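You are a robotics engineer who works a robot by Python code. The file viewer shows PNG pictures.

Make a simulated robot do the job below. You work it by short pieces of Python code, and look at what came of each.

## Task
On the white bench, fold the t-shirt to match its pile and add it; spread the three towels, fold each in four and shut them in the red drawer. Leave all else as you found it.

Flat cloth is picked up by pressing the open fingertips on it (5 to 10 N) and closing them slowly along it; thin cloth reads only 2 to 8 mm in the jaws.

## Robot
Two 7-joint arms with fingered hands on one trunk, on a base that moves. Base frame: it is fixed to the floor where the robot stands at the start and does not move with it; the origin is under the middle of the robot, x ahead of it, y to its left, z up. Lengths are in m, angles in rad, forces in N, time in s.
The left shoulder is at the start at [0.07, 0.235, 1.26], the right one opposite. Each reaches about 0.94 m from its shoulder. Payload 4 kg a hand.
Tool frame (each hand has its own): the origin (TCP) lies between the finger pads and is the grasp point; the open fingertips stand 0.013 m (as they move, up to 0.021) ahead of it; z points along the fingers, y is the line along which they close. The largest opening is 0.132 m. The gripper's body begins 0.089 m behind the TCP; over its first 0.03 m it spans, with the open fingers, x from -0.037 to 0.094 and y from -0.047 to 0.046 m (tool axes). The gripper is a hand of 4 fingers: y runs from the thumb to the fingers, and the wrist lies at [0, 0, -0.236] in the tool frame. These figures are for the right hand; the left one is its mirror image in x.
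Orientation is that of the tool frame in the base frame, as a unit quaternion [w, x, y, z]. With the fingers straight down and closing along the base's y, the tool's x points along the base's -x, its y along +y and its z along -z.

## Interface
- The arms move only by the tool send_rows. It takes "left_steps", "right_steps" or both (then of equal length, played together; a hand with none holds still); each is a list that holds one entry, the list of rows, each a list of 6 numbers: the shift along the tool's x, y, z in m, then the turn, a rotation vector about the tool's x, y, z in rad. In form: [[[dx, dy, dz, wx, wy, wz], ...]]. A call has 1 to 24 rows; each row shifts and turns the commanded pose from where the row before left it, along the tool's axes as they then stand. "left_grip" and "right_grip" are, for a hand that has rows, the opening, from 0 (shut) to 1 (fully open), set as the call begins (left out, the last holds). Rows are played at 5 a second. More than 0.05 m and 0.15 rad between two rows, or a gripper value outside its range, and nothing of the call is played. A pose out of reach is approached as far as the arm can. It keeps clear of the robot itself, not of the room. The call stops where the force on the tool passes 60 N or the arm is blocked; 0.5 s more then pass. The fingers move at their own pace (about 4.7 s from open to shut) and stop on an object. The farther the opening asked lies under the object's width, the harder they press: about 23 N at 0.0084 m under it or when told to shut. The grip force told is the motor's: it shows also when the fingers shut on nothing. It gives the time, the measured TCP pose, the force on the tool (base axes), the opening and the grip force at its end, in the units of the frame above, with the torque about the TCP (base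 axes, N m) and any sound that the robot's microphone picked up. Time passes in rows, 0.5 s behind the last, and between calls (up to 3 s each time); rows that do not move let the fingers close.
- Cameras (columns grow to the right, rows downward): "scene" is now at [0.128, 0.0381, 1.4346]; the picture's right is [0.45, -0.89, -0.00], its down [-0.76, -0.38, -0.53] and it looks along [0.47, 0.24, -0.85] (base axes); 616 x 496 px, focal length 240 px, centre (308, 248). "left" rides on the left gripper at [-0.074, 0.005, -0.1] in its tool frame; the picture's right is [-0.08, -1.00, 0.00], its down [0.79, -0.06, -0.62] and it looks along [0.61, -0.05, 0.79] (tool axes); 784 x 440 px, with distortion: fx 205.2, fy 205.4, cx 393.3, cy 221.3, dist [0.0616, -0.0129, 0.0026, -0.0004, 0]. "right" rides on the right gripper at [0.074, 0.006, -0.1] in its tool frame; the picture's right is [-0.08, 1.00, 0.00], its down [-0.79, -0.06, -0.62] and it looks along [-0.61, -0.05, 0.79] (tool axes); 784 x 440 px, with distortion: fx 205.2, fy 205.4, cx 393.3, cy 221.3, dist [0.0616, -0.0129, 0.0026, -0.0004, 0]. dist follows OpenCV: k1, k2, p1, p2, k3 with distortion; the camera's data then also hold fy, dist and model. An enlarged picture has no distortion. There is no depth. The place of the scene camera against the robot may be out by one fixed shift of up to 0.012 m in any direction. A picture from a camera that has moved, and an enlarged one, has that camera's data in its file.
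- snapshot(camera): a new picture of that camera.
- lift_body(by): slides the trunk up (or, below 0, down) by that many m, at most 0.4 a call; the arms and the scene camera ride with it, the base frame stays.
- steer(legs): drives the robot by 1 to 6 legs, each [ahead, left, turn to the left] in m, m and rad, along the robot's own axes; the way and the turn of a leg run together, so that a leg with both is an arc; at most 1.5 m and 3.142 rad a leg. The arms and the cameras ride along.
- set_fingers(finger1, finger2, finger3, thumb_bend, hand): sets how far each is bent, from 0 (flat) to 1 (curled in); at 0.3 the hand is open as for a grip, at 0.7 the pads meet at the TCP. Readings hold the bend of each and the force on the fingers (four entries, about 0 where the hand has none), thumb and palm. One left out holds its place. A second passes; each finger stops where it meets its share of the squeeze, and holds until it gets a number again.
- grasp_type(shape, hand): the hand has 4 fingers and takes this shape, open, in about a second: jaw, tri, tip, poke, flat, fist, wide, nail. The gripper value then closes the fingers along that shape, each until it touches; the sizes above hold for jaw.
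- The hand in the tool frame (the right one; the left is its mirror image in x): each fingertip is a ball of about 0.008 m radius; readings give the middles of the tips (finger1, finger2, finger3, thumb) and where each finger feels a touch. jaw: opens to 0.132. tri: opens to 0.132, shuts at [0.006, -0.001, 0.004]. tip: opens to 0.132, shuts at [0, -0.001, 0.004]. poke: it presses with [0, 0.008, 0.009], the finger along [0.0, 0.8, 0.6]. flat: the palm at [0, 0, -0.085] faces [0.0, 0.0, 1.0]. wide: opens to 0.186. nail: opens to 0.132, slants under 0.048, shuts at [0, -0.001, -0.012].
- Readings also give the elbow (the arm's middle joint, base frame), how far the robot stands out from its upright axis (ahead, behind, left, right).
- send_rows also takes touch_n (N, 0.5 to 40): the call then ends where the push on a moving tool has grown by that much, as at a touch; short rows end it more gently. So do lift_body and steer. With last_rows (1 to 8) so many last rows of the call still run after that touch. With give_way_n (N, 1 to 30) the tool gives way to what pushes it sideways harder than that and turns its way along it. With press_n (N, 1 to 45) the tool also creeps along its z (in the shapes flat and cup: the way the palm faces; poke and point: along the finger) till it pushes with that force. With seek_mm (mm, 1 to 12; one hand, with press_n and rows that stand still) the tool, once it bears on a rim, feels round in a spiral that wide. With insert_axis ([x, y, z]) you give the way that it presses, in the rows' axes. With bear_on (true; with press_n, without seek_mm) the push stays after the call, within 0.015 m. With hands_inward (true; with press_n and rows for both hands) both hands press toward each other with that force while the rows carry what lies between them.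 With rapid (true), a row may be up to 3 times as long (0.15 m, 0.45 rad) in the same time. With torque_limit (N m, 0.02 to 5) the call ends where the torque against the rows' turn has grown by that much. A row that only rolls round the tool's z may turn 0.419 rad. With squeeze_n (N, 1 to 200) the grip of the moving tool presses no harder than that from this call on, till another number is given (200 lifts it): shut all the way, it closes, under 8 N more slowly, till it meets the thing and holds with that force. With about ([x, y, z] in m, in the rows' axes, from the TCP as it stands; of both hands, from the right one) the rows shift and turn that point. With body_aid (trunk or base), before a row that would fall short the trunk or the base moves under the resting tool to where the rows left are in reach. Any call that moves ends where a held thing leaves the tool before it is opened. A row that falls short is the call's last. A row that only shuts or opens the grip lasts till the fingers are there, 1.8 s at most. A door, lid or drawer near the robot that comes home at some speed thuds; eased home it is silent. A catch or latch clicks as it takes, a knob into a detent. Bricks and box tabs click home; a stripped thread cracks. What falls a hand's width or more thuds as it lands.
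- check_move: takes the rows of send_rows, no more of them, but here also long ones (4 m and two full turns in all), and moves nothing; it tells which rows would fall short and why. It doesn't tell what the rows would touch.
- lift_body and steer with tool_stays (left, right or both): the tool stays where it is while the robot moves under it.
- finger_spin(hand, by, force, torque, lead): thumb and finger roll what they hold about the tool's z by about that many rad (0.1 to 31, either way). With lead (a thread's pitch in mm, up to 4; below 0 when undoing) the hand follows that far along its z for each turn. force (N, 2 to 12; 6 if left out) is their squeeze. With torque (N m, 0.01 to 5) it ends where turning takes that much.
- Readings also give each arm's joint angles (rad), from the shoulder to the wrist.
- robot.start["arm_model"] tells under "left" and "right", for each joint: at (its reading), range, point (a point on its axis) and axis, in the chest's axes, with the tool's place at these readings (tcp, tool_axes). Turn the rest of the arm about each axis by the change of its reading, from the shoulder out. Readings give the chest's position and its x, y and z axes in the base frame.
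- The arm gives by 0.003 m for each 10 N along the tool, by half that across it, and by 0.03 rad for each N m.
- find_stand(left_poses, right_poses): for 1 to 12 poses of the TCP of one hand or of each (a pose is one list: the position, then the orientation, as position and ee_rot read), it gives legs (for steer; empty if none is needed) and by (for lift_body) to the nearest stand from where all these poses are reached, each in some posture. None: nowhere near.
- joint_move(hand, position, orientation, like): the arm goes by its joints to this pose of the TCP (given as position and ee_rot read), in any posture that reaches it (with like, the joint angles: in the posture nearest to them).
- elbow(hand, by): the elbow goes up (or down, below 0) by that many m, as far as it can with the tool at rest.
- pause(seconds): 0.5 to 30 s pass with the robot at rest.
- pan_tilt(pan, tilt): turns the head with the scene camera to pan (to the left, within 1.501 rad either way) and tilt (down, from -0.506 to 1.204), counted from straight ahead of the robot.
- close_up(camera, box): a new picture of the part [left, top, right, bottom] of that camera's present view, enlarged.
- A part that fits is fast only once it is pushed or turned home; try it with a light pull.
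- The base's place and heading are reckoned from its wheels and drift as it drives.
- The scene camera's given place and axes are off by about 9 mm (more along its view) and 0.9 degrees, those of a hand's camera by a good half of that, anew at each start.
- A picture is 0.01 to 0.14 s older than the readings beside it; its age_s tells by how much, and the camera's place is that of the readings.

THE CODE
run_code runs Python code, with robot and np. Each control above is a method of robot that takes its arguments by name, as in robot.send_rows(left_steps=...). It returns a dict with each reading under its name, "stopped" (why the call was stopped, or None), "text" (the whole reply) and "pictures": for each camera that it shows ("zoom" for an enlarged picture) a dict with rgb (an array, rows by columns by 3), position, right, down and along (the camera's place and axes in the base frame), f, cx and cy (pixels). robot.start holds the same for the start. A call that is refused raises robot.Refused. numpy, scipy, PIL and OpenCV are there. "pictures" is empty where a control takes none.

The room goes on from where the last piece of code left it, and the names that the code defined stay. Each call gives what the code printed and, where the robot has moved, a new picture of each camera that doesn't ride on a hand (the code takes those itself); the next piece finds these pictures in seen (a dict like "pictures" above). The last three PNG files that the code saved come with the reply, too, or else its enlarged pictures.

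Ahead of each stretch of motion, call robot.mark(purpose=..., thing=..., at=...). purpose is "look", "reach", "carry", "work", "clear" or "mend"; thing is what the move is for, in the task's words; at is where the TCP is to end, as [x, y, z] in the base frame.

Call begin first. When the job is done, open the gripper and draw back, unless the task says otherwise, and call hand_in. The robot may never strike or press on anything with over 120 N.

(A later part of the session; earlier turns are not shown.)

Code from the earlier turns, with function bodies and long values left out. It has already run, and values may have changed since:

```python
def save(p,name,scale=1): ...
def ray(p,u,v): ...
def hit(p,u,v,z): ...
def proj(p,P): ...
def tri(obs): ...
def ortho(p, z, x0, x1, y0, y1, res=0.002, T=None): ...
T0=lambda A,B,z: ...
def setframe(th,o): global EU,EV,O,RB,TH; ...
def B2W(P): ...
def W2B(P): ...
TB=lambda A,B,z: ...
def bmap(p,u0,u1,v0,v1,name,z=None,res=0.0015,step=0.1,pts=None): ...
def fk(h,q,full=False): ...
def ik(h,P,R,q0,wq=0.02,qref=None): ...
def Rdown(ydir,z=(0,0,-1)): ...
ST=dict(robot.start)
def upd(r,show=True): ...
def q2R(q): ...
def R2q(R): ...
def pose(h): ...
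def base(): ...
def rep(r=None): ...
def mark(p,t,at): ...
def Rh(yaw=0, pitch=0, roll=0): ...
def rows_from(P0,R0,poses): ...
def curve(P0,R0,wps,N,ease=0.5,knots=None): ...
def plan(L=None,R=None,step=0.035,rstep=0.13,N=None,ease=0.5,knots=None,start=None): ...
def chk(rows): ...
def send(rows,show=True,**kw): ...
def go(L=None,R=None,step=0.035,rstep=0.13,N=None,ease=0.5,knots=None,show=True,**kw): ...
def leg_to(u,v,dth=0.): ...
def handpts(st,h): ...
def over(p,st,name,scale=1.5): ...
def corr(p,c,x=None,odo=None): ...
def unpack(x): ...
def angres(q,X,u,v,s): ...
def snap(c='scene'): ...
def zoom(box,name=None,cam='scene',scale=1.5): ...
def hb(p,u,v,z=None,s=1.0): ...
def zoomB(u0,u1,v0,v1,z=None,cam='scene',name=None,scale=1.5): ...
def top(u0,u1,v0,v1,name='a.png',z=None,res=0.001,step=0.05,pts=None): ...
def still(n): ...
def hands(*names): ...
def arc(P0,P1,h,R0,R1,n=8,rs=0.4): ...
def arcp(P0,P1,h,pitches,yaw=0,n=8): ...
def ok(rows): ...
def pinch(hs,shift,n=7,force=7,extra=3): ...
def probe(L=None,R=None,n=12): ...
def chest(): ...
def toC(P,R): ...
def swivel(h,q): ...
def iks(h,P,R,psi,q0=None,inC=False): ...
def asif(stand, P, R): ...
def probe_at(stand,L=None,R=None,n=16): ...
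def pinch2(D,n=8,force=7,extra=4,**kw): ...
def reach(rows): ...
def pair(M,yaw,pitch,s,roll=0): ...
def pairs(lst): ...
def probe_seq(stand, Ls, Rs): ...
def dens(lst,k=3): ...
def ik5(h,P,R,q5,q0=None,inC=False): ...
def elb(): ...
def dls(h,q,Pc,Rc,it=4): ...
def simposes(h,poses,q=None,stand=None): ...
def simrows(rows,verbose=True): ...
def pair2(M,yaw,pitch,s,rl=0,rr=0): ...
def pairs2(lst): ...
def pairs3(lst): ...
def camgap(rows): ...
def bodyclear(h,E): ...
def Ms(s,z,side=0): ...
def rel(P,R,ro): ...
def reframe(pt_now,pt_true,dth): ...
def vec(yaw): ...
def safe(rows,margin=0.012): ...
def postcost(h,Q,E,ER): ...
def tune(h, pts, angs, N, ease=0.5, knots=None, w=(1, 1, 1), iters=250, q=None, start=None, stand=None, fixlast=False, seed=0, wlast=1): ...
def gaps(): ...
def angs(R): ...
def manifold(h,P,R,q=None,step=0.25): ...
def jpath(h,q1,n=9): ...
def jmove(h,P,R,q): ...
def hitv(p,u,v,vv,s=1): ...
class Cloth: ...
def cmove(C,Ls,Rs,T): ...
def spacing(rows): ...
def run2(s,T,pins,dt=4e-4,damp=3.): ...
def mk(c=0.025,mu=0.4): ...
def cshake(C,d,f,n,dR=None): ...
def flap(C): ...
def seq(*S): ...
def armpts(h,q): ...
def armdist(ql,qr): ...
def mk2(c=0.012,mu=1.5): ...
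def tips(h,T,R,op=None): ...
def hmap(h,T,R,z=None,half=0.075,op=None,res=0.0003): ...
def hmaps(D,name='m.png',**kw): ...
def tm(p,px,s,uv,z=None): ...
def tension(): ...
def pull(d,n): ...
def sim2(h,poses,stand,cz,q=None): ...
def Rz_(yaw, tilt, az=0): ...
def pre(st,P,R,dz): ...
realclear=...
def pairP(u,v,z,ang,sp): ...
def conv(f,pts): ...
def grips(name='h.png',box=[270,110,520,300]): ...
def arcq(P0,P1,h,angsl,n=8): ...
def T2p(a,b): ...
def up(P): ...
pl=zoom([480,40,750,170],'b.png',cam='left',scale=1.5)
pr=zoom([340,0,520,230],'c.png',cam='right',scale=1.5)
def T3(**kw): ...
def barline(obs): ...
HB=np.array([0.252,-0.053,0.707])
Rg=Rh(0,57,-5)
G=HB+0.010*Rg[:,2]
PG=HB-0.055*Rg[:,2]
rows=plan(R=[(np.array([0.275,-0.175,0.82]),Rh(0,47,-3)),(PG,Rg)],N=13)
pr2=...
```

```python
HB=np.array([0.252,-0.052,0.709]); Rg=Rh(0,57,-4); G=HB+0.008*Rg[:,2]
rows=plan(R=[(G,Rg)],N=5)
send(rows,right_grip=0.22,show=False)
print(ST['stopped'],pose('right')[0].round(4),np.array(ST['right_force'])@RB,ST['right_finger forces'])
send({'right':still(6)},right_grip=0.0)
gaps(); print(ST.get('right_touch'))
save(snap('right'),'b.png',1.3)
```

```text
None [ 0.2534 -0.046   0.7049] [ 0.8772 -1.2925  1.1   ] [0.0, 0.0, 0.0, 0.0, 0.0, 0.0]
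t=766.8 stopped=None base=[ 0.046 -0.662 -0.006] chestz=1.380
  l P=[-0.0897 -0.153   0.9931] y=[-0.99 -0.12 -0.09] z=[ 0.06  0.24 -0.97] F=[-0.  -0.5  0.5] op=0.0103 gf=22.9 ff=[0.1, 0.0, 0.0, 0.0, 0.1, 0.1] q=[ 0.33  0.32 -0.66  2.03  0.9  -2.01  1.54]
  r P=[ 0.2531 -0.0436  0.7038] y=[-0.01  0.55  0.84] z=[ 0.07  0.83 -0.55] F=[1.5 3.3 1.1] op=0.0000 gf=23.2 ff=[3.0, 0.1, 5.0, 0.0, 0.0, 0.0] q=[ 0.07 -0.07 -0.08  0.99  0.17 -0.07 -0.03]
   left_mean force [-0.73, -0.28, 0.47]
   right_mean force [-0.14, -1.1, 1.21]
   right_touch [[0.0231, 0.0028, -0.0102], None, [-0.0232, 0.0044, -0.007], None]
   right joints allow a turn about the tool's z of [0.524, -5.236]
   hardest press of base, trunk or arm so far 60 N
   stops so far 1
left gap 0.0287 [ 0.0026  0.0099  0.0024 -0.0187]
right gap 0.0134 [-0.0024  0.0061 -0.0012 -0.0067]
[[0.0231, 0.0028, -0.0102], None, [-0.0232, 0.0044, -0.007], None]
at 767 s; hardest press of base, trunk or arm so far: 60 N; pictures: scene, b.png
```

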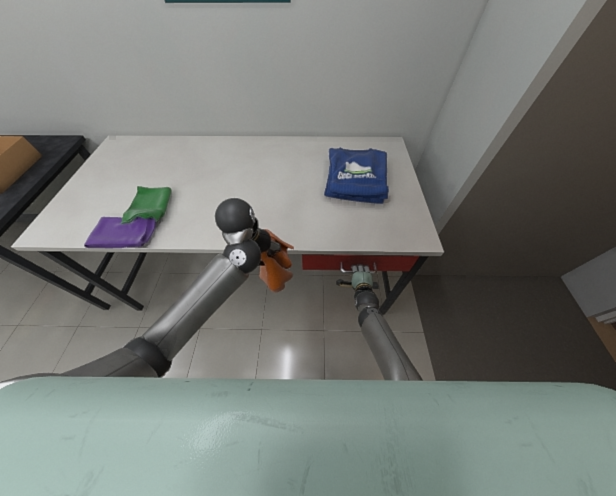

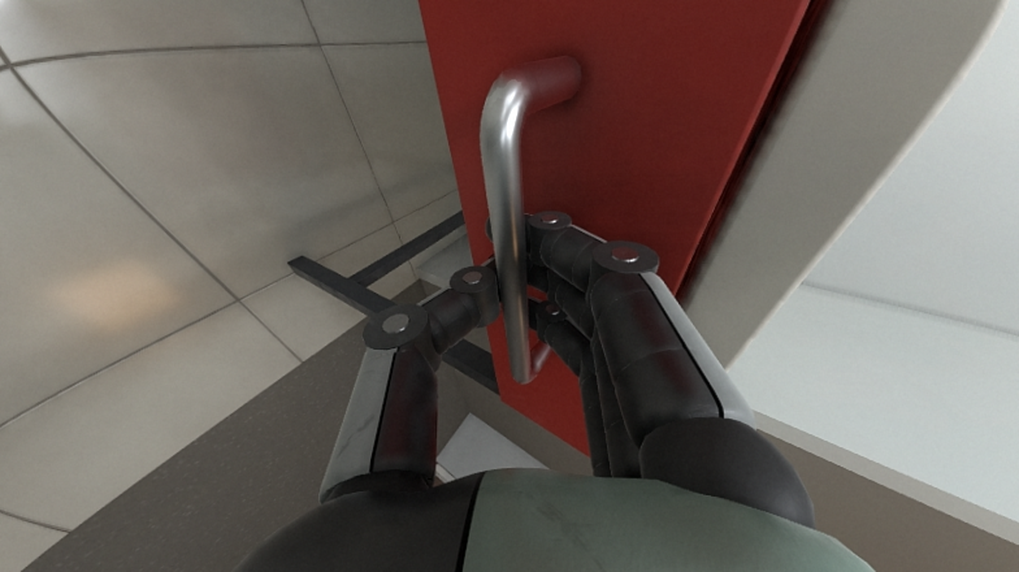

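```python
P,R=pose('right'); DD=np.array([-0.012,-1,0]); DD/=np.linalg.norm(DD); H0=P.copy()
mark('work','red drawer',P+DD*0.35)
rows=plan(R=[(P+DD*0.22,R)],N=14,ease=0.9)
if safe(rows,0.008):
    send(rows); gaps(); print(realclear('right'))
    zoomB(-0.05,0.58,-0.35,0.05,z=0.72,name='a.png'); hands('h.png')
```

```text
sim right min q2 -0.07 (row 1), min|elbow y| 0.210, min q6 -0.08, max q4 1.47, q5 0.17..0.19, err 0.0000, low elbow 1.03 end [-0.51 -0.04 -0.13  1.47  0.19  0.03 -0.04]
  clear {'right': 0.025} 
14 rows: every row is in reach
right fingertips at the last pose, as now bent (base frame): [[0.206, 0.127, 0.7], [0.219, 0.107, 0.706], [0.218, 0.083, 0.703], [0.209, 0.104, 0.698]]
t=770.0 stopped=None base=[ 0.047 -0.662 -0.006] chestz=1.380
  l P=[-0.0899 -0.153   0.9928] y=[-0.99 -0.12 -0.09] z=[ 0.06  0.24 -0.97] F=[-0.  -0.4  0.8] op=0.0103 gf=22.7 ff=[0.0, 0.1, 0.1, 0.0, 0.0, 0.0] q=[ 0.33  0.32 -0.66  2.02  0.9  -2.01  1.54]
  r P=[ 0.2482 -0.2611  0.7032] y=[-0.01  0.55  0.84] z=[ 0.07  0.83 -0.55] F=[-1.5  7.6  1.3] op=0.0000 gf=22.8 ff=[3.3, 0.0, 6.5, 0.0, 0.0, 0.1] q=[-0.51 -0.05 -0.13  1.47  0.19  0.04 -0.04]
   right_touch [[0.0231, 0.0046, -0.0105], None, [-0.0231, 0.0039, -0.0077], None]
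   right joints allow a turn about the tool's z of [0.349, -4.363]
   hardest press of base, trunk or arm so far 60 N
   stops so far 1
left gap 0.0287 [ 0.0026  0.0099  0.0024 -0.0187]
right gap 0.0116 [-0.0033  0.0061 -0.0002 -0.0049]
0.027
at 770 s; hardest press of base, trunk or arm so far: 60 N; pictures: scene, a.png, h.png
```

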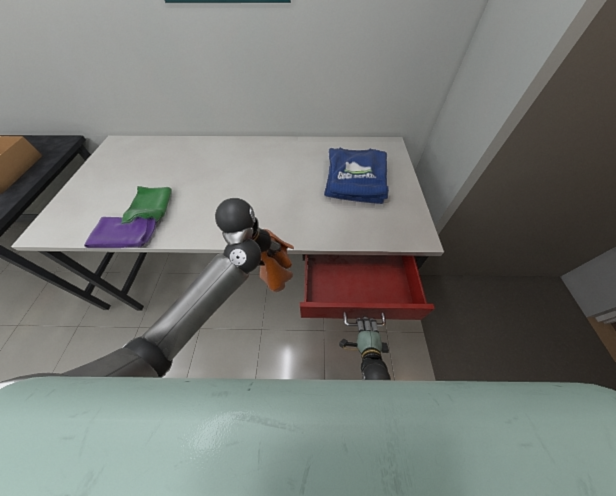

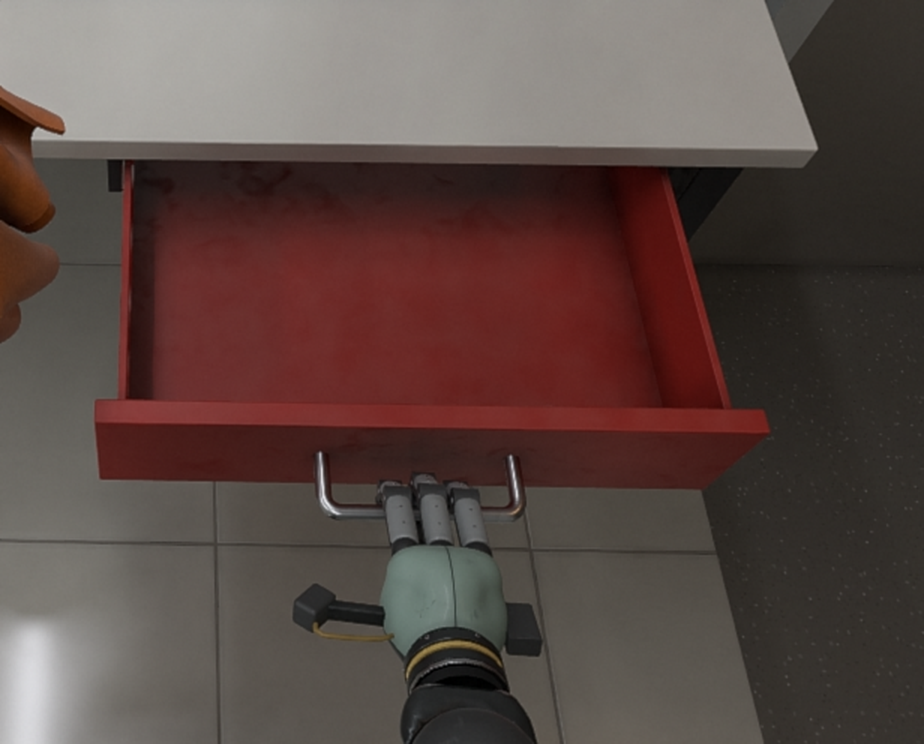

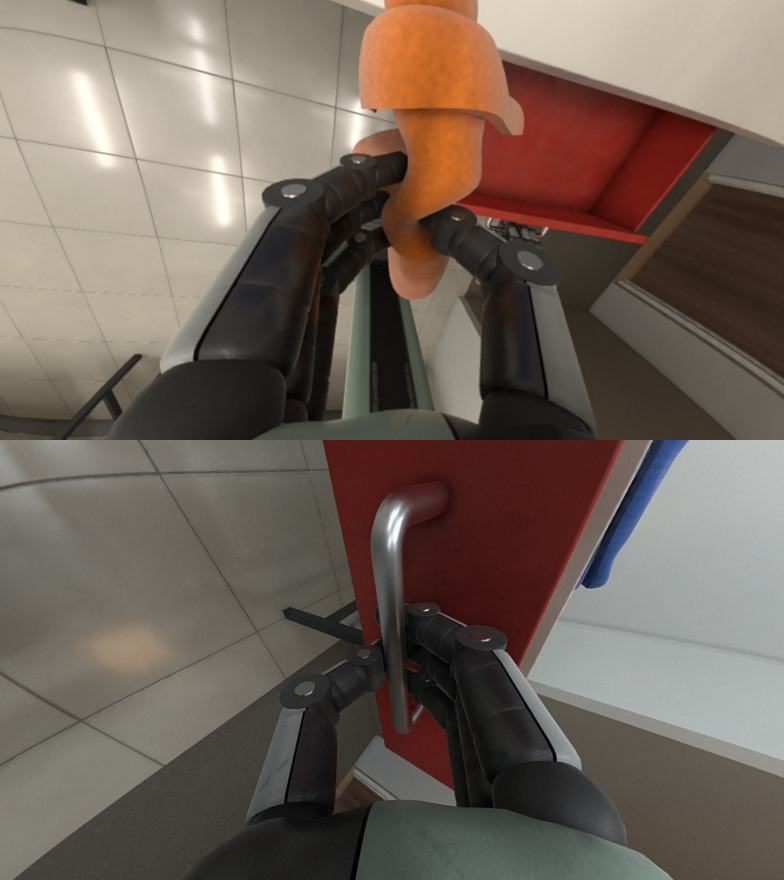

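```python
P,R=pose('right'); DD=np.array([-0.018,-1,0]); DD/=np.linalg.norm(DD)
rows=plan(R=[(P+DD*0.20,R)],N=20,ease=0.0)
if safe(rows,0.008):
    send(rows,touch_n=12); gaps(); print(realclear('right'), pose('right')[0]-H0)
    ps_=zoomB(-0.05,0.58,-0.48,0.05,z=0.72,name='a.png'); hands('h.png')
```

```text
sim right min q2 -0.05 (row 1), min|elbow y| 0.216, min q6 0.05, max q4 1.53, q5 0.20..0.22, err 0.0000, low elbow 1.06 end [-0.89 -0.03 -0.16  1.52  0.22  0.36 -0.01]
  clear {'right': 0.027} 
20 rows: every row is in reach
right fingertips at the last pose, as now bent (base frame): [[0.013, 0.075, 0.699], [0.025, 0.055, 0.706], [0.025, 0.031, 0.703], [0.016, 0.052, 0.699]]
t=777.0 stopped=stopped in row 16 (right hand): the force on the tool changed by as much as was asked; the commanded pose now lies on the row's line, as far along as the tool got base=[ 0.047 -0.663 -0.008] chestz=1.380
  l P=[-0.0895 -0.1535  0.9928] y=[-0.99 -0.12 -0.09] z=[ 0.06  0.24 -0.97] F=[-0.2 -0.2  0.2] op=0.0103 gf=22.9 ff=[0.1, 0.0, 0.0, 0.1, 0.1, 0.0] q=[ 0.33  0.32 -0.66  2.02  0.9  -2.01  1.54]
  r P=[ 0.2458 -0.4028  0.7028] y=[-0.01  0.54  0.84] z=[ 0.06  0.84 -0.54] F=[-0.8  5.9  1.2] op=0.0000 gf=22.4 ff=[4.0, 0.0, 5.0, 0.0, 0.0, 0.1] q=[-0.79 -0.03 -0.15  1.52  0.2   0.27 -0.02]
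   right_touch [[0.0236, 0.004, -0.011], None, [-0.0228, 0.0043, -0.0078], None]
   right joints allow a turn about the tool's z of [0.873, -3.665]
   hardest press of base, trunk or arm so far 60 N
   stops so far 1
   stopped in row 16 (right hand) the force on the tool changed by as much as was asked; the commanded pose now lies on the row's line, as far along as the tool got
left gap 0.0287 [ 0.0026  0.0099  0.0024 -0.0187]
right gap 0.0133 [-0.0051  0.0076 -0.0022 -0.0049]
0.029 [-0.0073 -0.3593 -0.001 ]
at 778 s; hardest press of base, trunk or arm so far: 60 N; pictures: scene, a.png, h.png
```

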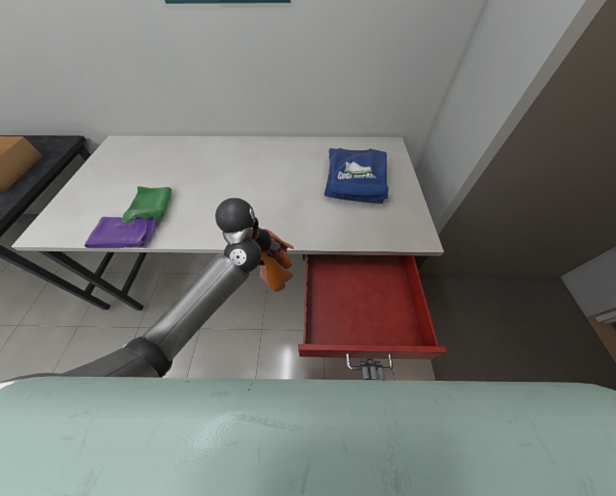

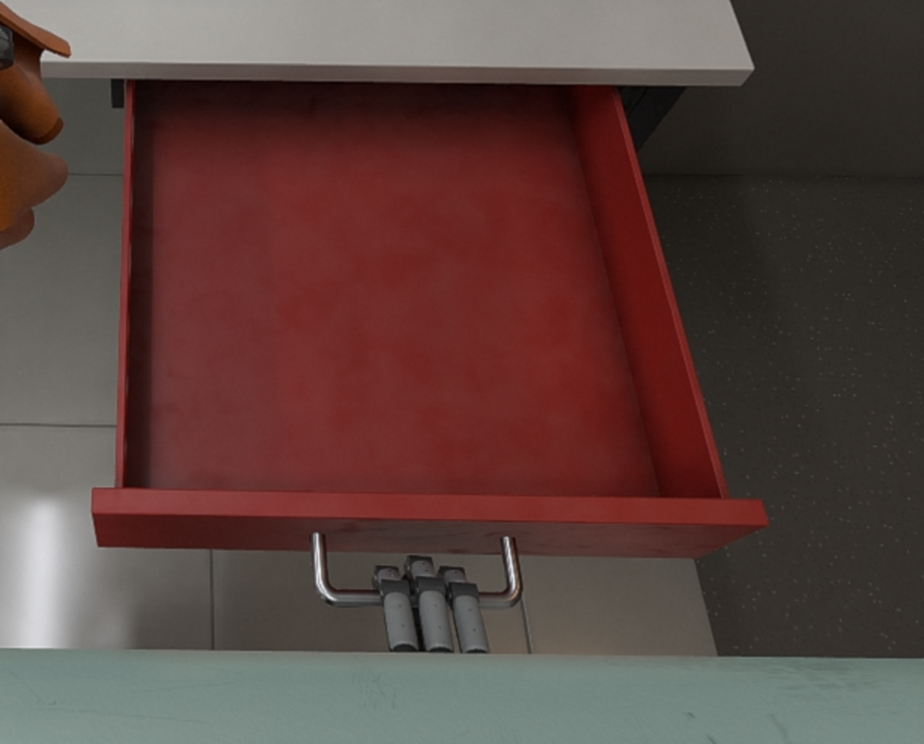

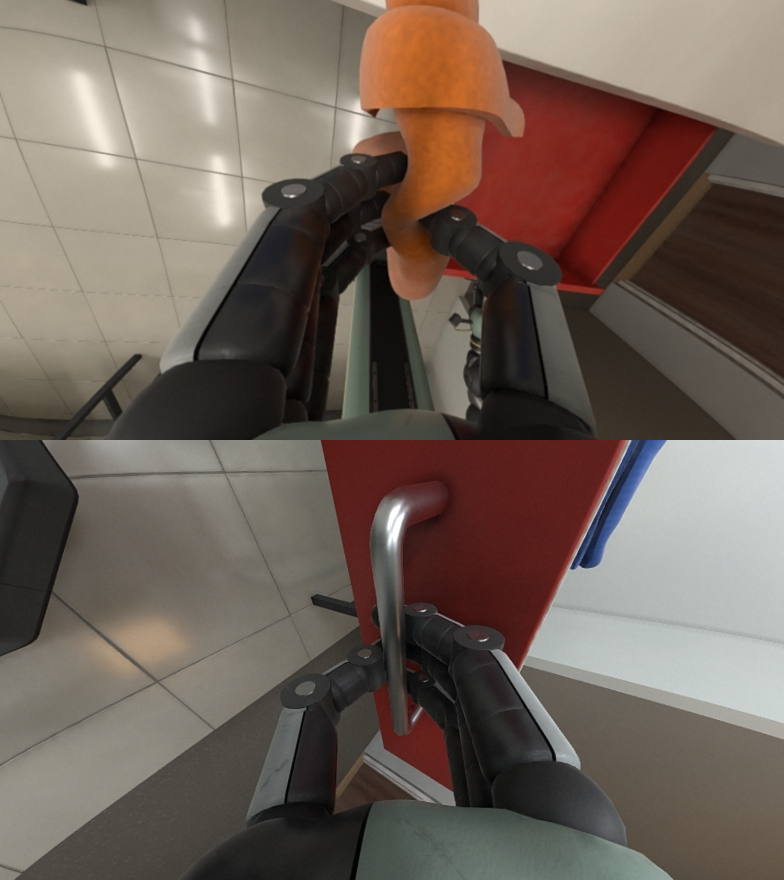

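```python
pl=zoom([440,50,740,310],'b.png',cam='left',scale=1.5)
for nm,px in [('front top near-left',(91,513)),('front top far-left',(92,488)),('front top far-right',(762,501)),('front top near-right',(767,525))]:
    print(nm,hb(ps_,*px,0.768,1.5).round(3))
for z in (0.74,0.75,0.76):
    print(z,'left wall inner',hb(ps_,133,85,z,1.5).round(3),hb(ps_,124,485,z,1.5).round(3),'right wall inner',hb(ps_,611,90,z,1.5).round(3),hb(ps_,722,497,z,1.5).round(3))
for z in (0.645,0.655,0.665):
    print(z,'floor right',hb(ps_,570,92,z,1.5).round(3),hb(ps_,659,495,z,1.5).round(3))
```

```text
front top near-left [ 0.01  -0.372  0.768]
front top far-left [ 0.011 -0.355  0.768]
front top far-right [ 0.484 -0.364  0.768]
front top near-right [ 0.482 -0.379  0.768]
0.74 left wall inner [0.039 0.004 0.74 ] [ 0.033 -0.346  0.74 ] right wall inner [ 0.476 -0.002  0.74 ] [ 0.47  -0.355  0.74 ]
0.75 left wall inner [ 0.039 -0.002  0.75 ] [ 0.033 -0.349  0.75 ] right wall inner [ 0.47  -0.008  0.75 ] [ 0.465 -0.357  0.75 ]
0.76 left wall inner [ 0.039 -0.009  0.76 ] [ 0.033 -0.351  0.76 ] right wall inner [ 0.465 -0.015  0.76 ] [ 0.46  -0.359  0.76 ]
0.645 floor right [0.482 0.056 0.645] [ 0.467 -0.332  0.645]
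0.655 floor right [0.477 0.05  0.655] [ 0.463 -0.335  0.655]
0.665 floor right [0.472 0.043 0.665] [ 0.458 -0.337  0.665]
at 779 s; hardest press of base, trunk or arm so far: 60 N; pictures: b.png
```

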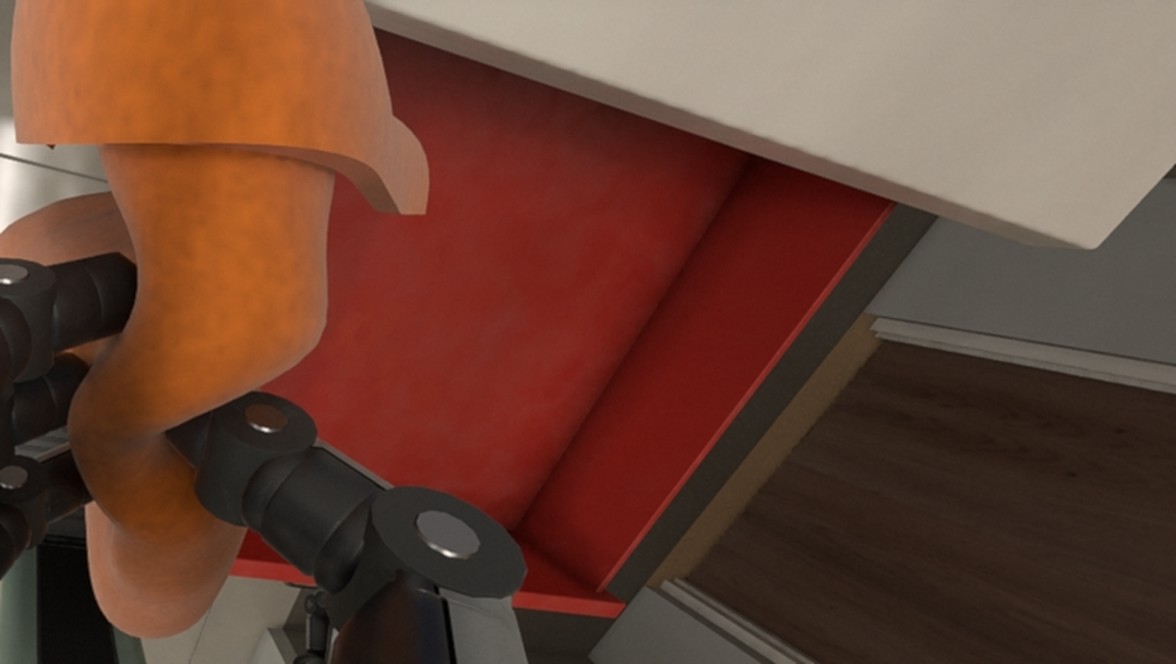

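```python
def cross_line(pa,pix_a,pb,pix_b):
    # line seen in pa through two pixels -> plane; intersect rays of pb
    o,d1=ray(pa,pix_a[0][0]/1.5,pix_a[0][1]/1.5); _,d2=ray(pa,pix_a[1][0]/1.5,pix_a[1][1]/1.5); n=np.cross(d1,d2)
    out=[]
    for x,y in pix_b:
        o2,d=ray(pb,x/1.5,y/1.5); out.append(W2B(o2+d*((o-o2)@n)/(d@n)).round(3))
    return out
print('floor edge',cross_line(ps_,[(570,92),(659,495)],pl,[(752,160),(517,527)]))
print('rim inner',cross_line(ps_,[(611,90),(722,497)],pl,[(888,203),(598,588)]))
print('front far-right top',T3(s=(762,501),l=(626,602)))
print('bench right corner',T3(s=(752,69),l=(1098,243)))
```

```text
floor edge [array([0.481, 0.025, 0.645]), array([ 0.464, -0.351,  0.651])]
rim inner [array([ 0.471, -0.007,  0.75 ]), array([ 0.467, -0.354,  0.747])]
front far-right top (array([ 0.4908, -0.3603,  0.7572]), array([0.0014, 0.0014]))
bench right corner (array([ 0.5778, -0.0113,  0.7928]), array([0.0027, 0.0027]))
at 779 s; hardest press of base, trunk or arm so far: 60 N; pictures: none, as the robot has not moved
```

```python
P,R=pose('right')
wR=[(P-0.035*R[:,2],R),(np.array([0.255,-0.435,0.80]),Rh(-5,52,-2)),(np.array([0.27,-0.35,0.89]),Rh(-35,32,12)),(np.array([0.275,-0.20,0.95]),Rh(-85,3,20))]
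rowsR=plan(R=wR,N=20); safe(rowsR,0.008)
o=simrows(rowsR,False)['right']; print(o[0][::3].round(2)); print(o[1][::3].round(2))
PL,RL=pose('left'); b=base()
for st in [(0.28,-0.64,0),(0.32,-0.63,0),(0.34,-0.66,0)]:
    P0=PL+[st[0]-b[0],st[1]-b[1],0]
    w=[(np.array([0.26,-0.165,0.90]),Rh(92,-8,-14)),(np.array([0.27,-0.16,0.81]),Rh(88,-10,-14)),(np.array([0.19,-0.14,0.72]),Rh(86,-18,-15)),(np.array([0.105,-0.125,0.68]),Rh(88,-10,-15))]
    ps=curve(P0,RL,w,24); Q,E,ER=simposes('left',ps,stand=st)
    print(st,P0.round(3),'err',ER.max().round(4),'clear',bodyclear('left',E),Q[-1].round(2),Q[:,5].min().round(2))
```

```text
sim right min q2 -0.40 (row 14), min|elbow y| 0.095, min q6 -1.19, max q4 2.39, q5 0.21..1.47, err 0.0627, low elbow 1.06 end [-0.05 -0.4  -0.02  2.12  1.47 -1.19 -0.2 ]
  clear {'right': -0.067} 
20 rows: right hand would fall short: row 13, 14, 15, 16, 17, 18, 19, 20 (row 13: the arm would meet the robot's body; short by 0.019 m and 0.105 rad; another posture of the arm reaches the last pose; with body_aid the robot looks for a place from which the rows are in reach)
right fingertips at the last pose, as now bent (base frame): [[0.299, 0.108, 0.955], [0.284, 0.09, 0.944], [0.26, 0.09, 0.939], [0.279, 0.101, 0.948]]
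[[-0.83 -0.03 -0.16  1.55  0.21  0.28 -0.02]
 [-1.   -0.03 -0.17  1.84  0.23  0.11 -0.04]
 [-1.09 -0.11 -0.17  2.2   0.26 -0.3  -0.01]
 [-0.82 -0.35 -0.15  2.38  0.52 -0.87 -0.21]
 [-0.35 -0.4  -0.19  2.34  1.44 -1.05 -0.71]
 [-0.2  -0.4  -0.11  2.25  1.47 -1.11 -0.45]
 [-0.08 -0.4  -0.04  2.15  1.47 -1.17 -0.25]]
[[-0.17 -0.22 -0.26]
 [-0.21 -0.22 -0.21]
 [-0.22 -0.19 -0.19]
 [-0.15 -0.11 -0.24]
 [-0.01 -0.1  -0.31]
 [ 0.03 -0.1  -0.32]
 [ 0.07 -0.1  -0.32]]
(0.28, -0.64, 0) [ 0.144 -0.131  0.993] err 0.0 clear -0.046 [ 0.09 -0.26  0.32  1.23  0.05 -1.05  1.18] -1.99
(0.32, -0.63, 0) [ 0.184 -0.121  0.993] err 0.0 clear -0.045 [ 0.09 -0.24  0.42  1.26 -0.02 -1.08  1.15] -1.99
(0.34, -0.66, 0) [ 0.204 -0.151  0.993] err 0.0 clear -0.044 [ 0.21 -0.24  0.51  1.15  0.06 -1.07  1.01] -1.98
at 779 s; hardest press of base, trunk or arm so far: 60 N; pictures: scene
```

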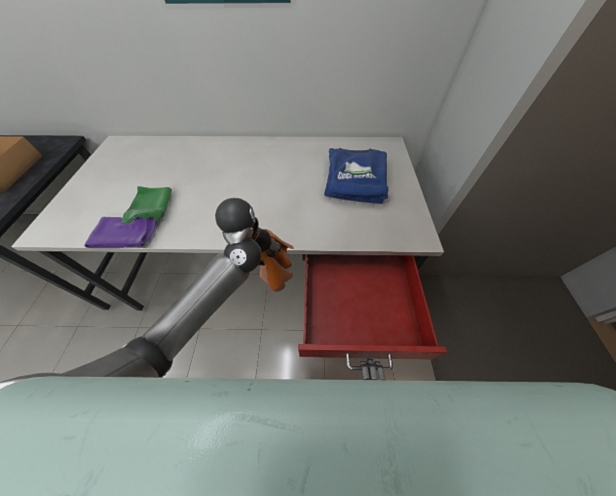

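```python
P,R=pose('right')
for wR in ([(P-0.035*R[:,2],R),(np.array([0.25,-0.432,0.80]),Rh(0,52,-5)),(np.array([0.26,-0.35,0.885]),Rh(0,42,-5)),(np.array([0.275,-0.22,0.94]),Rh(0,30,-4))],
           [(P-0.035*R[:,2],R),(np.array([0.25,-0.43,0.80]),Rh(4,52,-6)),(np.array([0.255,-0.35,0.885]),Rh(8,42,-9)),(np.array([0.26,-0.22,0.94]),Rh(12,30,-12))]):
    rowsR=plan(R=wR,N=17); safe(rowsR,0.008)
PL,RL=pose('left'); b=base()
for st,cz in [((0.53,-0.66,0),1.22),((0.53,-0.66,0),1.18)]:
    P0=PL+[st[0]-b[0],st[1]-b[1],cz-1.38]
    w=[(np.array([0.385,-0.145,0.79]),Rh(94,-10,-14)),(np.array([0.32,-0.13,0.725]),Rh(90,-22,-15)),(np.array([0.25,-0.115,0.68]),Rh(90,-25,-16))]
    ps=curve(P0,RL,w,20); Q,E,ER=sim2('left',ps,st,cz)
    print(st,cz,P0.round(3),'err',ER.max().round(4),'clear',bodyclear('left',E),Q[-1].round(2),Q[:,5].min().round(2))
```

```text
sim right min q2 -0.40 (row 17), min|elbow y| 0.098, min q6 -1.16, max q4 2.37, q5 0.21..1.47, err 0.0042, low elbow 1.05 end [-0.14 -0.4  -0.09  2.22  1.47 -1.13 -1.65]
  clear {'right': -0.046} 
17 rows: every row is in reach
right fingertips at the last pose, as now bent (base frame): [[0.253, 0.112, 0.935], [0.269, 0.092, 0.938], [0.266, 0.068, 0.938], [0.257, 0.089, 0.936]]
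  sim right min q2 -0.39 (row 17), min|elbow y| 0.099, min q6 -1.06, max q4 2.37, q5 0.21..1.41, err 0.0000, low elbow 1.06 end [-0.19 -0.39 -0.18  2.22  1.41 -1.06 -1.71]
  clear {'right': -0.046} 
17 rows: right hand would fall short: row 16, 17 (row 16: the arm would meet the robot's body; short by 0.006 m and 0.017 rad; another posture of the arm reaches the last pose; with body_aid the robot looks for a place from which the rows are in reach)
right fingertips at the last pose, as now bent (base frame): [[0.246, 0.124, 0.932], [0.265, 0.108, 0.938], [0.265, 0.083, 0.94], [0.254, 0.103, 0.936]]
(0.53, -0.66, 0) 1.22 [ 0.394 -0.151  0.833] err 0.0 clear -0.014 [ 0.4  -0.28  0.65  1.48  0.84 -1.66  0.23] -1.98
(0.53, -0.66, 0) 1.18 [ 0.394 -0.151  0.793] err 0.0 clear 0.007 [ 0.34 -0.18  0.46  1.56  1.01 -1.8   0.24] -2.0
at 779 s; hardest press of base, trunk or arm so far: 60 N; pictures: scene
```

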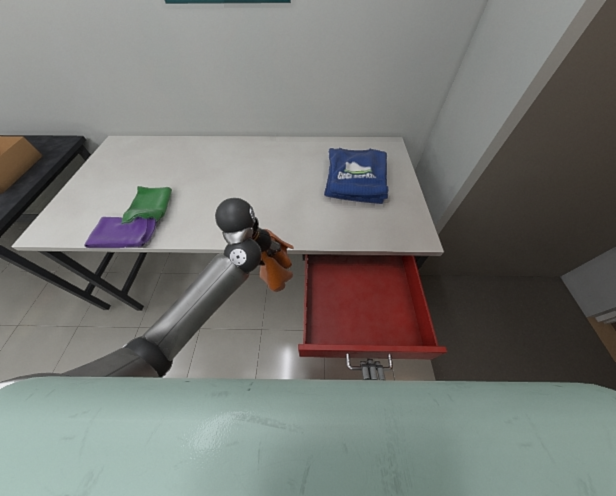

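```python
P,R=pose('right')
res=[]
import itertools
for du,yw,rl in itertools.product((-0.04,0,0.04),(-15,0,15),(-15,-5,5,15)):
    wR=[(P-0.035*R[:,2],R),(np.array([0.245+du*0.3,-0.43,0.80]),Rh(yw*0.3,52,-4+(rl+4)*0.3)),(np.array([0.25+du*0.7,-0.35,0.885]),Rh(yw*0.7,42,-4+(rl+4)*0.7)),(np.array([0.26+du,-0.22,0.94]),Rh(yw,30,rl))]
    Q,E,ER=simposes('right',curve(P,R,wR,17))
    res.append((bodyclear('right',E),du,yw,rl,ER.max().round(3),Q[-1].round(2),E[-1].round(2)))
for r_ in sorted(res,key=lambda x:-x[0])[:14]: print(r_)
```

```text
(0.029, -0.04, 0, 15, np.float64(0.0), array([-0.1 ,  0.33,  0.01,  2.2 , -1.45, -1.04,  1.63]), array([ 0.06, -0.35, -0.33]))
(0.029, -0.04, 15, 5, np.float64(0.0), array([ 0.01,  0.5 , -0.19,  2.2 , -1.46, -1.03,  1.66]), array([ 0.1 , -0.4 , -0.31]))
(0.029, -0.04, 15, 15, np.float64(0.0), array([-0.  ,  0.64, -0.18,  2.16, -1.3 , -0.73,  1.56]), array([ 0.1 , -0.44, -0.28]))
(0.029, 0, 0, 15, np.float64(0.0), array([-0.13,  0.59, -0.04,  2.21, -1.27, -0.86,  1.66]), array([ 0.06, -0.43, -0.29]))
(0.029, 0, 15, -5, np.float64(0.0), array([-0.35, -0.03, -0.02,  2.29, -0.07, -1.41, -0.18]), array([-0.02, -0.22, -0.34]))
(0.029, 0, 15, 5, np.float64(0.0), array([-0.05,  0.58, -0.09,  2.2 , -1.4 , -0.93,  1.57]), array([ 0.08, -0.42, -0.29]))
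(0.029, 0, 15, 15, np.float64(0.0), array([-0.05,  0.77, -0.14,  2.15, -1.21, -0.6 ,  1.52]), array([ 0.09, -0.48, -0.25]))
(0.029, 0.04, -15, 15, np.float64(0.0), array([-0.21,  0.41,  0.14,  2.23, -1.32, -1.04,  1.7 ]), array([ 0.03, -0.38, -0.32]))
(0.029, 0.04, 0, 5, np.float64(0.0), array([-0.11,  0.49,  0.03,  2.22, -1.45, -1.07,  1.72]), array([ 0.06, -0.4 , -0.31]))
(0.029, 0.04, 0, 15, np.float64(0.0), array([-0.18,  0.75, -0.02,  2.2 , -1.15, -0.72,  1.64]), array([ 0.05, -0.47, -0.26]))
(0.029, 0.04, 15, -5, np.float64(0.0), array([-0.09,  0.56, -0.06,  2.23, -1.41, -1.11,  1.57]), array([ 0.07, -0.42, -0.3 ]))
(0.029, 0.04, 15, 5, np.float64(0.0), array([-0.1 ,  0.76, -0.08,  2.2 , -1.24, -0.78,  1.53]), array([ 0.07, -0.47, -0.25]))
(0.029, 0.04, 15, 15, np.float64(0.0), array([-0.11,  0.89, -0.09,  2.12, -1.13, -0.48,  1.48]), array([ 0.07, -0.51, -0.22]))
(0.012, 0.04, -15, 5, np.float64(0.0), array([-0.24,  0.2 , -0.32,  2.26,  1.03, -1.43, -0.44]), array([ 0.02, -0.29, -0.34]))
at 779 s; hardest press of base, trunk or arm so far: 60 N; pictures: none, as the robot has not moved
```

```python
pp=zoomB(-0.92,-0.50,-0.03,0.38,z=0.81,name='a.png')
bmap(pp,-0.92,-0.50,-0.05,0.38,'c.png',z=0.812,res=0.0006,step=0.05)
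p=snap('scene')
for nm,px in [('near-left',(12,246)),('far-left',(108,136)),('far-right',(403,137)),('near-right',(443,251.5))]: print(nm,hb(p,*px).round(3))
```

```text
near-left [-1.151  0.014  0.798]
far-left [-1.138  0.806  0.798]
far-right [0.594 0.785 0.798]
near-right [ 0.573 -0.015  0.798]
at 779 s; hardest press of base, trunk or arm so far: 60 N; pictures: a.png, c.png
```

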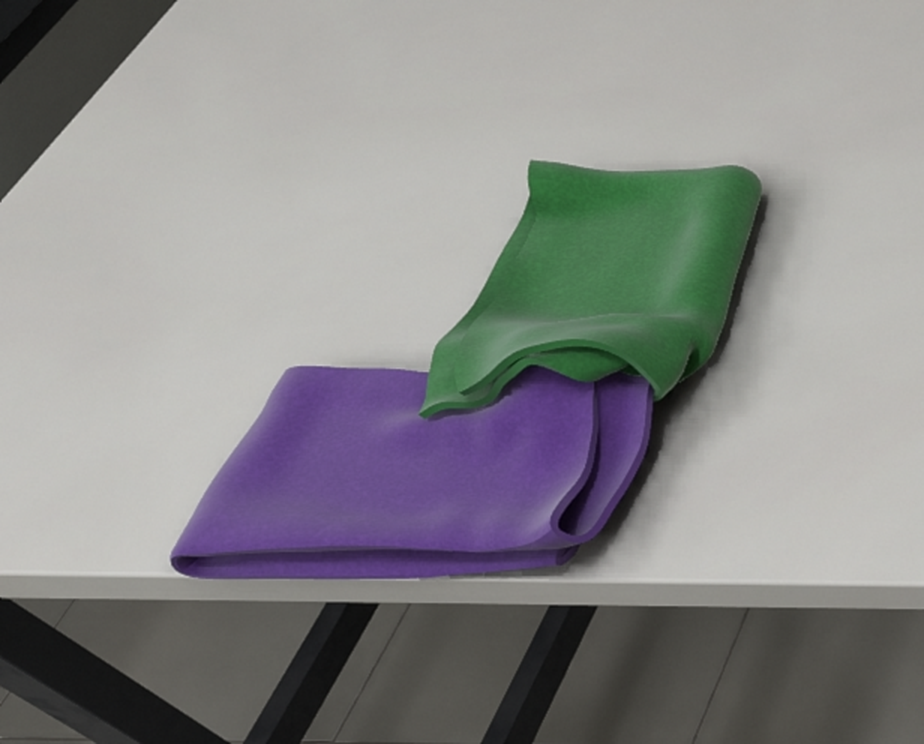

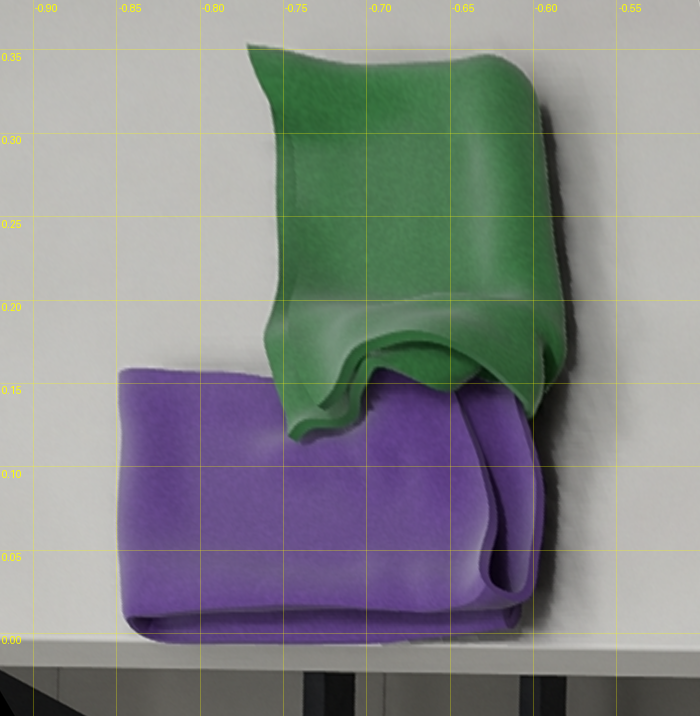

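```python
reframe((0.573,-0.015),(0.536,0.0),-0.0160)
for nm,px in [('near-left',(12,246)),('far-left',(108,136)),('far-right',(403,137)),('near-right',(443,251.5))]: print(nm,hb(p,*px).round(3))
for nm,px in [('front top near-left',(91,513)),('front top far-left',(92,488)),('front top far-right',(762,501))]: print(nm,hb(ps_,*px,0.762,1.5).round(3))
print('left wall inner',hb(ps_,133,85,0.748,1.5).round(3),hb(ps_,124,485,0.748,1.5).round(3),'right wall inner',hb(ps_,611,90,0.748,1.5).round(3),hb(ps_,722,497,0.748,1.5).round(3))
print('purple end',hb(pp,645,470,0.81,1.5).round(3),'green spine',hb(pp,742,280,0.81,1.5).round(3))
rep()
```

```text
frame 0.2637738052353084 [0.4017 0.3808 0.    ] base [ 0.02   -0.6562  0.0082]
near-left [-1.188  0.002  0.798]
far-left [-1.188  0.794  0.798]
far-right [0.544 0.8   0.798]
near-right [ 0.536 -0.     0.798]
front top near-left [-0.021 -0.364  0.762]
front top far-left [-0.021 -0.347  0.762]
front top far-right [ 0.456 -0.349  0.762]
left wall inner [0.001 0.006 0.748] [ 0.001 -0.342  0.748] right wall inner [0.434 0.006 0.748] [ 0.435 -0.343  0.748]
purple end [-0.629  0.071  0.81 ] green spine [-0.625  0.233  0.81 ]
t=777.0 stopped=stopped in row 16 (right hand): the force on the tool changed by as much as was asked; the commanded pose now lies on the row's line, as far along as the tool got base=[ 0.02  -0.656  0.008] chestz=1.380
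  l P=[-0.1242 -0.1491  0.9928] y=[-0.99 -0.13 -0.09] z=[ 0.05  0.24 -0.97] F=[-0.1 -0.2  0.2] op=0.0103 gf=22.9 ff=[0.1, 0.0, 0.0, 0.1, 0.1, 0.0] q=[ 0.33  0.32 -0.66  2.02  0.9  -2.01  1.54]
  r P=[ 0.215  -0.393   0.7028] y=[-0.01  0.54  0.84] z=[ 0.05  0.84 -0.54] F=[-0.9  5.9  1.2] op=0.0000 gf=22.4 ff=[4.0, 0.0, 5.0, 0.0, 0.0, 0.1] q=[-0.79 -0.03 -0.15  1.52  0.2   0.27 -0.02]
at 779 s; hardest press of base, trunk or arm so far: 60 N; pictures: none, as the robot has not moved
```

```python
DR=dict(u0=0.001,u1=0.435,v0=-0.343,floor=0.65,rim=0.748)
mid=np.array([-0.665,0.152])
for hd,dist in ((30,0.47),(38,0.47),(45,0.46)):
    a=np.radians(hd); st=(mid[0]+dist*np.sin(a),mid[1]-dist*np.cos(a),a)
    print('stand',np.round(st,3))
    for cz in (1.33,):
      for psi in (30,45):
        for h,P,R in (('left',[-0.67,0.055,0.825],Rh(90,8,-8)),('right',[-0.66,0.25,0.825],Rh(90,8,-8))):
            p_,r_=pre(st,P,R,1.38-cz); q,e1,e2,sw,el=iks(h,p_,r_,psi)
            print('  ',cz,h,psi,q.round(2),e1,e2,el,bodyclear(h,el))
```

```text
stand [-0.43  -0.255  0.524]
   1.33 left 30 [ 0.26  0.35 -1.17  1.96  0.91 -1.8   1.31] 0.0 0.0 [ 0.17  0.33 -0.32] 0.039
   1.33 right 30 [ 0.43 -0.09 -0.18  1.33 -1.47 -1.57  0.63] 0.0007 0.003 [ 0.24 -0.2  -0.3 ] 0.018
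   1.33 left 45 [ 0.51  0.35 -1.49  1.9   1.43 -1.92  1.08] 0.0 0.0 [ 0.23  0.33 -0.29] 0.039
   1.33 right 45 [ 0.43 -0.09 -0.2   1.33 -1.47 -1.56  0.64] 0.0012 0.005 [ 0.24 -0.2  -0.3 ] 0.018
stand [-0.376 -0.218  0.663]
   1.33 left 30 [ 0.25  0.35 -1.14  1.96  1.04 -1.79  1.02] 0.0 0.0 [ 0.16  0.33 -0.32] 0.039
   1.33 right 30 [ 0.31 -0.03 -0.63  1.52  0.94 -1.65 -1.21] 0.0002 0.002 [ 0.2  -0.21 -0.32] 0.023
   1.33 left 45 [ 0.46  0.37 -1.4   1.9   1.47 -1.89  0.83] 0.0 0.0 [ 0.22  0.33 -0.3 ] 0.039
   1.33 right 45 [ 0.31 -0.03 -0.63  1.52  0.95 -1.65 -1.22] 0.0003 0.003 [ 0.2  -0.21 -0.32] 0.023
stand [-0.34  -0.173  0.785]
   1.33 left 30 [ 0.23  0.36 -1.12  1.98  1.14 -1.78  0.79] 0.0 0.0 [ 0.16  0.33 -0.32] 0.039
   1.33 right 30 [ 0.4   0.04 -0.83  1.47  1.47 -1.75 -1.42] 0.0003 0.001 [ 0.22 -0.23 -0.31] 0.036
   1.33 left 45 [ 0.4   0.39 -1.33  1.93  1.47 -1.86  0.66] 0.0001 0.0 [ 0.2   0.34 -0.3 ] 0.039
   1.33 right 45 [ 0.41  0.04 -0.84  1.47  1.47 -1.75 -1.42] 0.0005 0.003 [ 0.22 -0.23 -0.31] 0.036
at 779 s; hardest press of base, trunk or arm so far: 60 N; pictures: none, as the robot has not moved
```

```python
for hd,dist in ((30,0.46),(38,0.46)):
    a=np.radians(hd); st=(mid[0]+dist*np.sin(a),mid[1]-dist*np.cos(a),a)
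    print('stand',np.round(st,3))
    for cz in (1.30,1.38):
      for psi in (25,45):
        for h,P,R in (('right',[-0.65,0.25,0.825],Rh(-90,-12,5)),('right',[-0.75,0.25,0.95],Rh(-90,-12,10)),('left',[-0.67,0.055,0.825],Rh(90,10,0)),('left',[-0.76,0.055,0.95],Rh(90,10,-8))):
            p_,r_=pre(st,P,R,1.38-cz); q,e1,e2,sw,el=iks(h,p_,r_,psi)
            print('  ',cz,h,P[2],psi,q.round(2),e1,e2,sw,el,bodyclear(h,el))
```

```text
stand [-0.435 -0.246  0.524]
   1.3 right 0.825 25 [ 0.41  0.01 -0.71  1.52  1.47 -1.83  1.37] 0.0002 0.001 10 [ 0.23 -0.22 -0.31] 0.03
   1.3 right 0.95 25 [ 0.73 -0.04 -0.93  1.47  1.22 -2.01  1.84] 0.0 0.0 23 [ 0.31 -0.2  -0.24] 0.025
   1.3 left 0.825 25 [ 0.25  0.28 -1.03  1.99  0.49 -2.01  1.58] 0.0 0.0 25 [ 0.17  0.3  -0.33] 0.039
   1.3 left 0.95 25 [ 1.65  0.52 -1.82  2.23 -1.47 -0.27 -1.97] 0.0002 0.005 111 [0.38 0.38 0.02] 0.039
   1.3 right 0.825 45 [ 0.85  0.38 -1.03  1.52 -1.47 -0.73 -1.78] 0.0002 0.002 66 [ 0.33 -0.34 -0.21] 0.039
   1.3 right 0.95 45 [ 0.73 -0.04 -0.93  1.47  1.23 -2.01  1.84] 0.0001 0.002 23 [ 0.31 -0.2  -0.24] 0.025
   1.3 left 0.825 45 [ 0.27  0.29 -1.06  1.98  0.55 -2.01  1.56] 0.0004 0.004 27 [ 0.17  0.31 -0.32] 0.039
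   1.3 left 0.95 45 [ 1.65  0.52 -1.82  2.23 -1.47 -0.27 -1.97] 0.0002 0.004 112 [0.38 0.38 0.02] 0.039
   1.38 right 0.825 25 [ 0.39  0.12 -0.41  1.35 -1.22 -1.23 -2.57] 0.0 0.0 25 [ 0.23 -0.26 -0.31] 0.039
   1.38 right 0.95 25 [ 0.5  -0.17 -0.7   1.4   1.   -1.69  1.85] 0.0002 0.001 5 [ 0.25 -0.16 -0.29] -0.002
   1.38 left 0.825 25 [ 0.23  0.26 -1.13  1.77  0.82 -1.81  1.34] 0.0 0.0 25 [ 0.16  0.3  -0.33] 0.039
   1.38 left 0.95 25 [ 0.13  0.37 -0.73  2.16  0.46 -1.94  1.36] 0.0 0.0 25 [ 0.13  0.34 -0.32] 0.039
   1.38 right 0.825 45 [ 0.55  0.26 -0.71  1.34 -1.26 -1.   -2.28] 0.0 0.0 45 [ 0.26 -0.31 -0.28] 0.039
   1.38 right 0.95 45 [ 1.04  0.13 -1.12  1.27 -1.47 -0.78 -1.71] 0.0004 0.003 70 [ 0.37 -0.25 -0.16] 0.039
   1.38 left 0.825 45 [ 0.47  0.25 -1.47  1.66  1.47 -1.96  0.99] 0.0 0.0 41 [ 0.23  0.29 -0.3 ] 0.039
   1.38 left 0.95 45 [ 0.39  0.52 -1.1   2.13  1.   -2.01  1.17] 0.0 0.0 42 [ 0.2   0.38 -0.28] 0.039
stand [-0.382 -0.21   0.663]
   1.3 right 0.825 25 [ 0.4   0.07 -0.77  1.58  1.47 -1.85  1.57] 0.0001 0.001 15 [ 0.22 -0.24 -0.31] 0.039
   1.3 right 0.95 25 [ 0.73 -0.   -0.93  1.51  1.16 -2.01  2.04] 0.0 0.0 25 [ 0.31 -0.21 -0.25] 0.029
   1.3 left 0.825 25 [ 0.23  0.3  -0.99  2.    0.49 -1.98  1.41] 0.0 0.0 25 [ 0.16  0.31 -0.33] 0.039
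   1.3 left 0.95 25 [ 1.6   0.58 -1.76  2.18 -1.47 -0.29 -2.21] 0.0002 0.005 108 [0.37 0.4  0.01] 0.039
   1.3 right 0.825 45 [ 0.86  0.42 -1.09  1.58 -1.47 -0.73 -1.58] 0.0003 0.003 69 [ 0.33 -0.35 -0.2 ] 0.039
   1.3 right 0.95 45 [ 0.73 -0.   -0.94  1.51  1.16 -2.01  2.03] 0.0001 0.001 25 [ 0.31 -0.21 -0.25] 0.029
   1.3 left 0.825 45 [ 0.35  0.35 -1.16  1.98  0.78 -2.01  1.29] 0.0002 0.002 33 [ 0.19  0.33 -0.31] 0.039
   1.3 left 0.95 45 [ 1.6   0.58 -1.76  2.18 -1.47 -0.29 -2.21] 0.0002 0.004 108 [0.37 0.4  0.01] 0.039
   1.38 right 0.825 25 [ 0.36  0.14 -0.41  1.41 -1.23 -1.26 -2.41] 0.0 0.0 25 [ 0.22 -0.27 -0.31] 0.039
   1.38 right 0.95 25 [ 0.6  -0.15 -0.82  1.29  1.47 -1.76  1.62] 0.0003 0.001 10 [ 0.28 -0.16 -0.27] 0.003
   1.38 left 0.825 25 [ 0.21  0.27 -1.1   1.78  0.85 -1.77  1.15] 0.0 0.0 25 [ 0.15  0.3  -0.33] 0.039
   1.38 left 0.95 25 [ 0.15  0.36 -0.71  2.12  0.58 -1.92  1.09] 0.0 0.0 25 [ 0.14  0.34 -0.32] 0.039
   1.38 right 0.825 45 [ 0.52  0.28 -0.72  1.4  -1.27 -1.04 -2.12] 0.0 0.0 45 [ 0.26 -0.31 -0.28] 0.039
   1.38 right 0.95 45 [ 1.08  0.16 -1.19  1.29 -1.47 -0.74 -1.53] 0.0004 0.003 75 [ 0.38 -0.26 -0.15] 0.039
   1.38 left 0.825 45 [ 0.44  0.27 -1.41  1.68  1.47 -1.91  0.8 ] 0.0001 0.0 39 [ 0.22  0.3  -0.31] 0.039
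   1.38 left 0.95 45 [ 0.43  0.51 -1.09  2.08  1.14 -2.01  0.89] 0.0 0.0 43 [ 0.21  0.38 -0.28] 0.039
at 779 s; hardest press of base, trunk or arm so far: 60 N; pictures: none, as the robot has not moved
```

```python
P,R=pose('right')
du,yw,rl=0.01,15,10
wR=[(P-0.035*R[:,2],R),(P+[0+du*0.3,-0.03,0.097],Rh(yw*0.3,52,-4+(rl+4)*0.3)),(P+[0.005+du*0.7,0.05,0.18],Rh(yw*0.7,42,-4+(rl+4)*0.7)),(P+[0.015+du,0.19,0.24],Rh(yw,28,rl))]
rowsR=plan(R=wR,N=17)
if safe(rowsR,0.012):
    mark('clear','red drawer',wR[-1][0])
    send({'right':still(4)},right_grip=0.24,show=False); gaps(); print(ST['right_finger forces'],np.array(ST['right_force'])@RB)
    rowsR=plan(R=wR,N=17)
    send(rowsR); print(realclear('right'))
    save(snap('scene'),'a.png',1.5); hands('h.png')
```

```text
sim right min q2 -0.03 (row 1), min|elbow y| 0.221, min q6 -0.84, max q4 2.36, q5 -1.34..0.21, err 0.0000, low elbow 1.12 end [ 0.01  0.74 -0.15  2.15 -1.34 -0.72  1.63]
  clear {'right': 0.029} 
17 rows: every row is in reach
right fingertips at the last pose, as now bent (base frame): [[0.252, 0.111, 0.942], [0.274, 0.098, 0.94], [0.279, 0.074, 0.935], [0.264, 0.092, 0.938]]
left gap 0.0287 [ 0.0026  0.0099  0.0024 -0.0187]
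right gap 0.0491 [ 0.0234  0.0238  0.0228 -0.0253]
[0.1, 0.0, 0.1, 0.0, 0.0, 0.0] [ 0.7491 -1.4453  1.3   ]
t=786.1 stopped=None base=[ 0.02  -0.656  0.01 ] chestz=1.380
  l P=[-0.1237 -0.149   0.9934] y=[-0.99 -0.13 -0.08] z=[ 0.05  0.25 -0.97] F=[ 0.2 -0.6  0.6] op=0.0103 gf=23.0 ff=[0.1, 0.1, 0.1, 0.1, 0.1, 0.0] q=[ 0.33  0.32 -0.66  2.02  0.9  -2.01  1.54]
  r P=[ 0.2423 -0.2071  0.9425] y=[-0.22  0.86  0.46] z=[-0.28  0.4  -0.87] F=[ 1.3 -0.2  0.4] op=0.0313 gf=0.1 ff=[0.1, 0.0, 0.0, 0.1, 0.0, 0.0] q=[ 0.02  0.84 -0.23  2.18 -1.25 -0.69  1.68]
   right joints allow a turn about the tool's z of [1.396, -4.712]
   hardest press of base, trunk or arm so far 60 N
   stops so far 1
0.039
at 787 s; hardest press of base, trunk or arm so far: 60 N; pictures: scene, a.png, h.png
```

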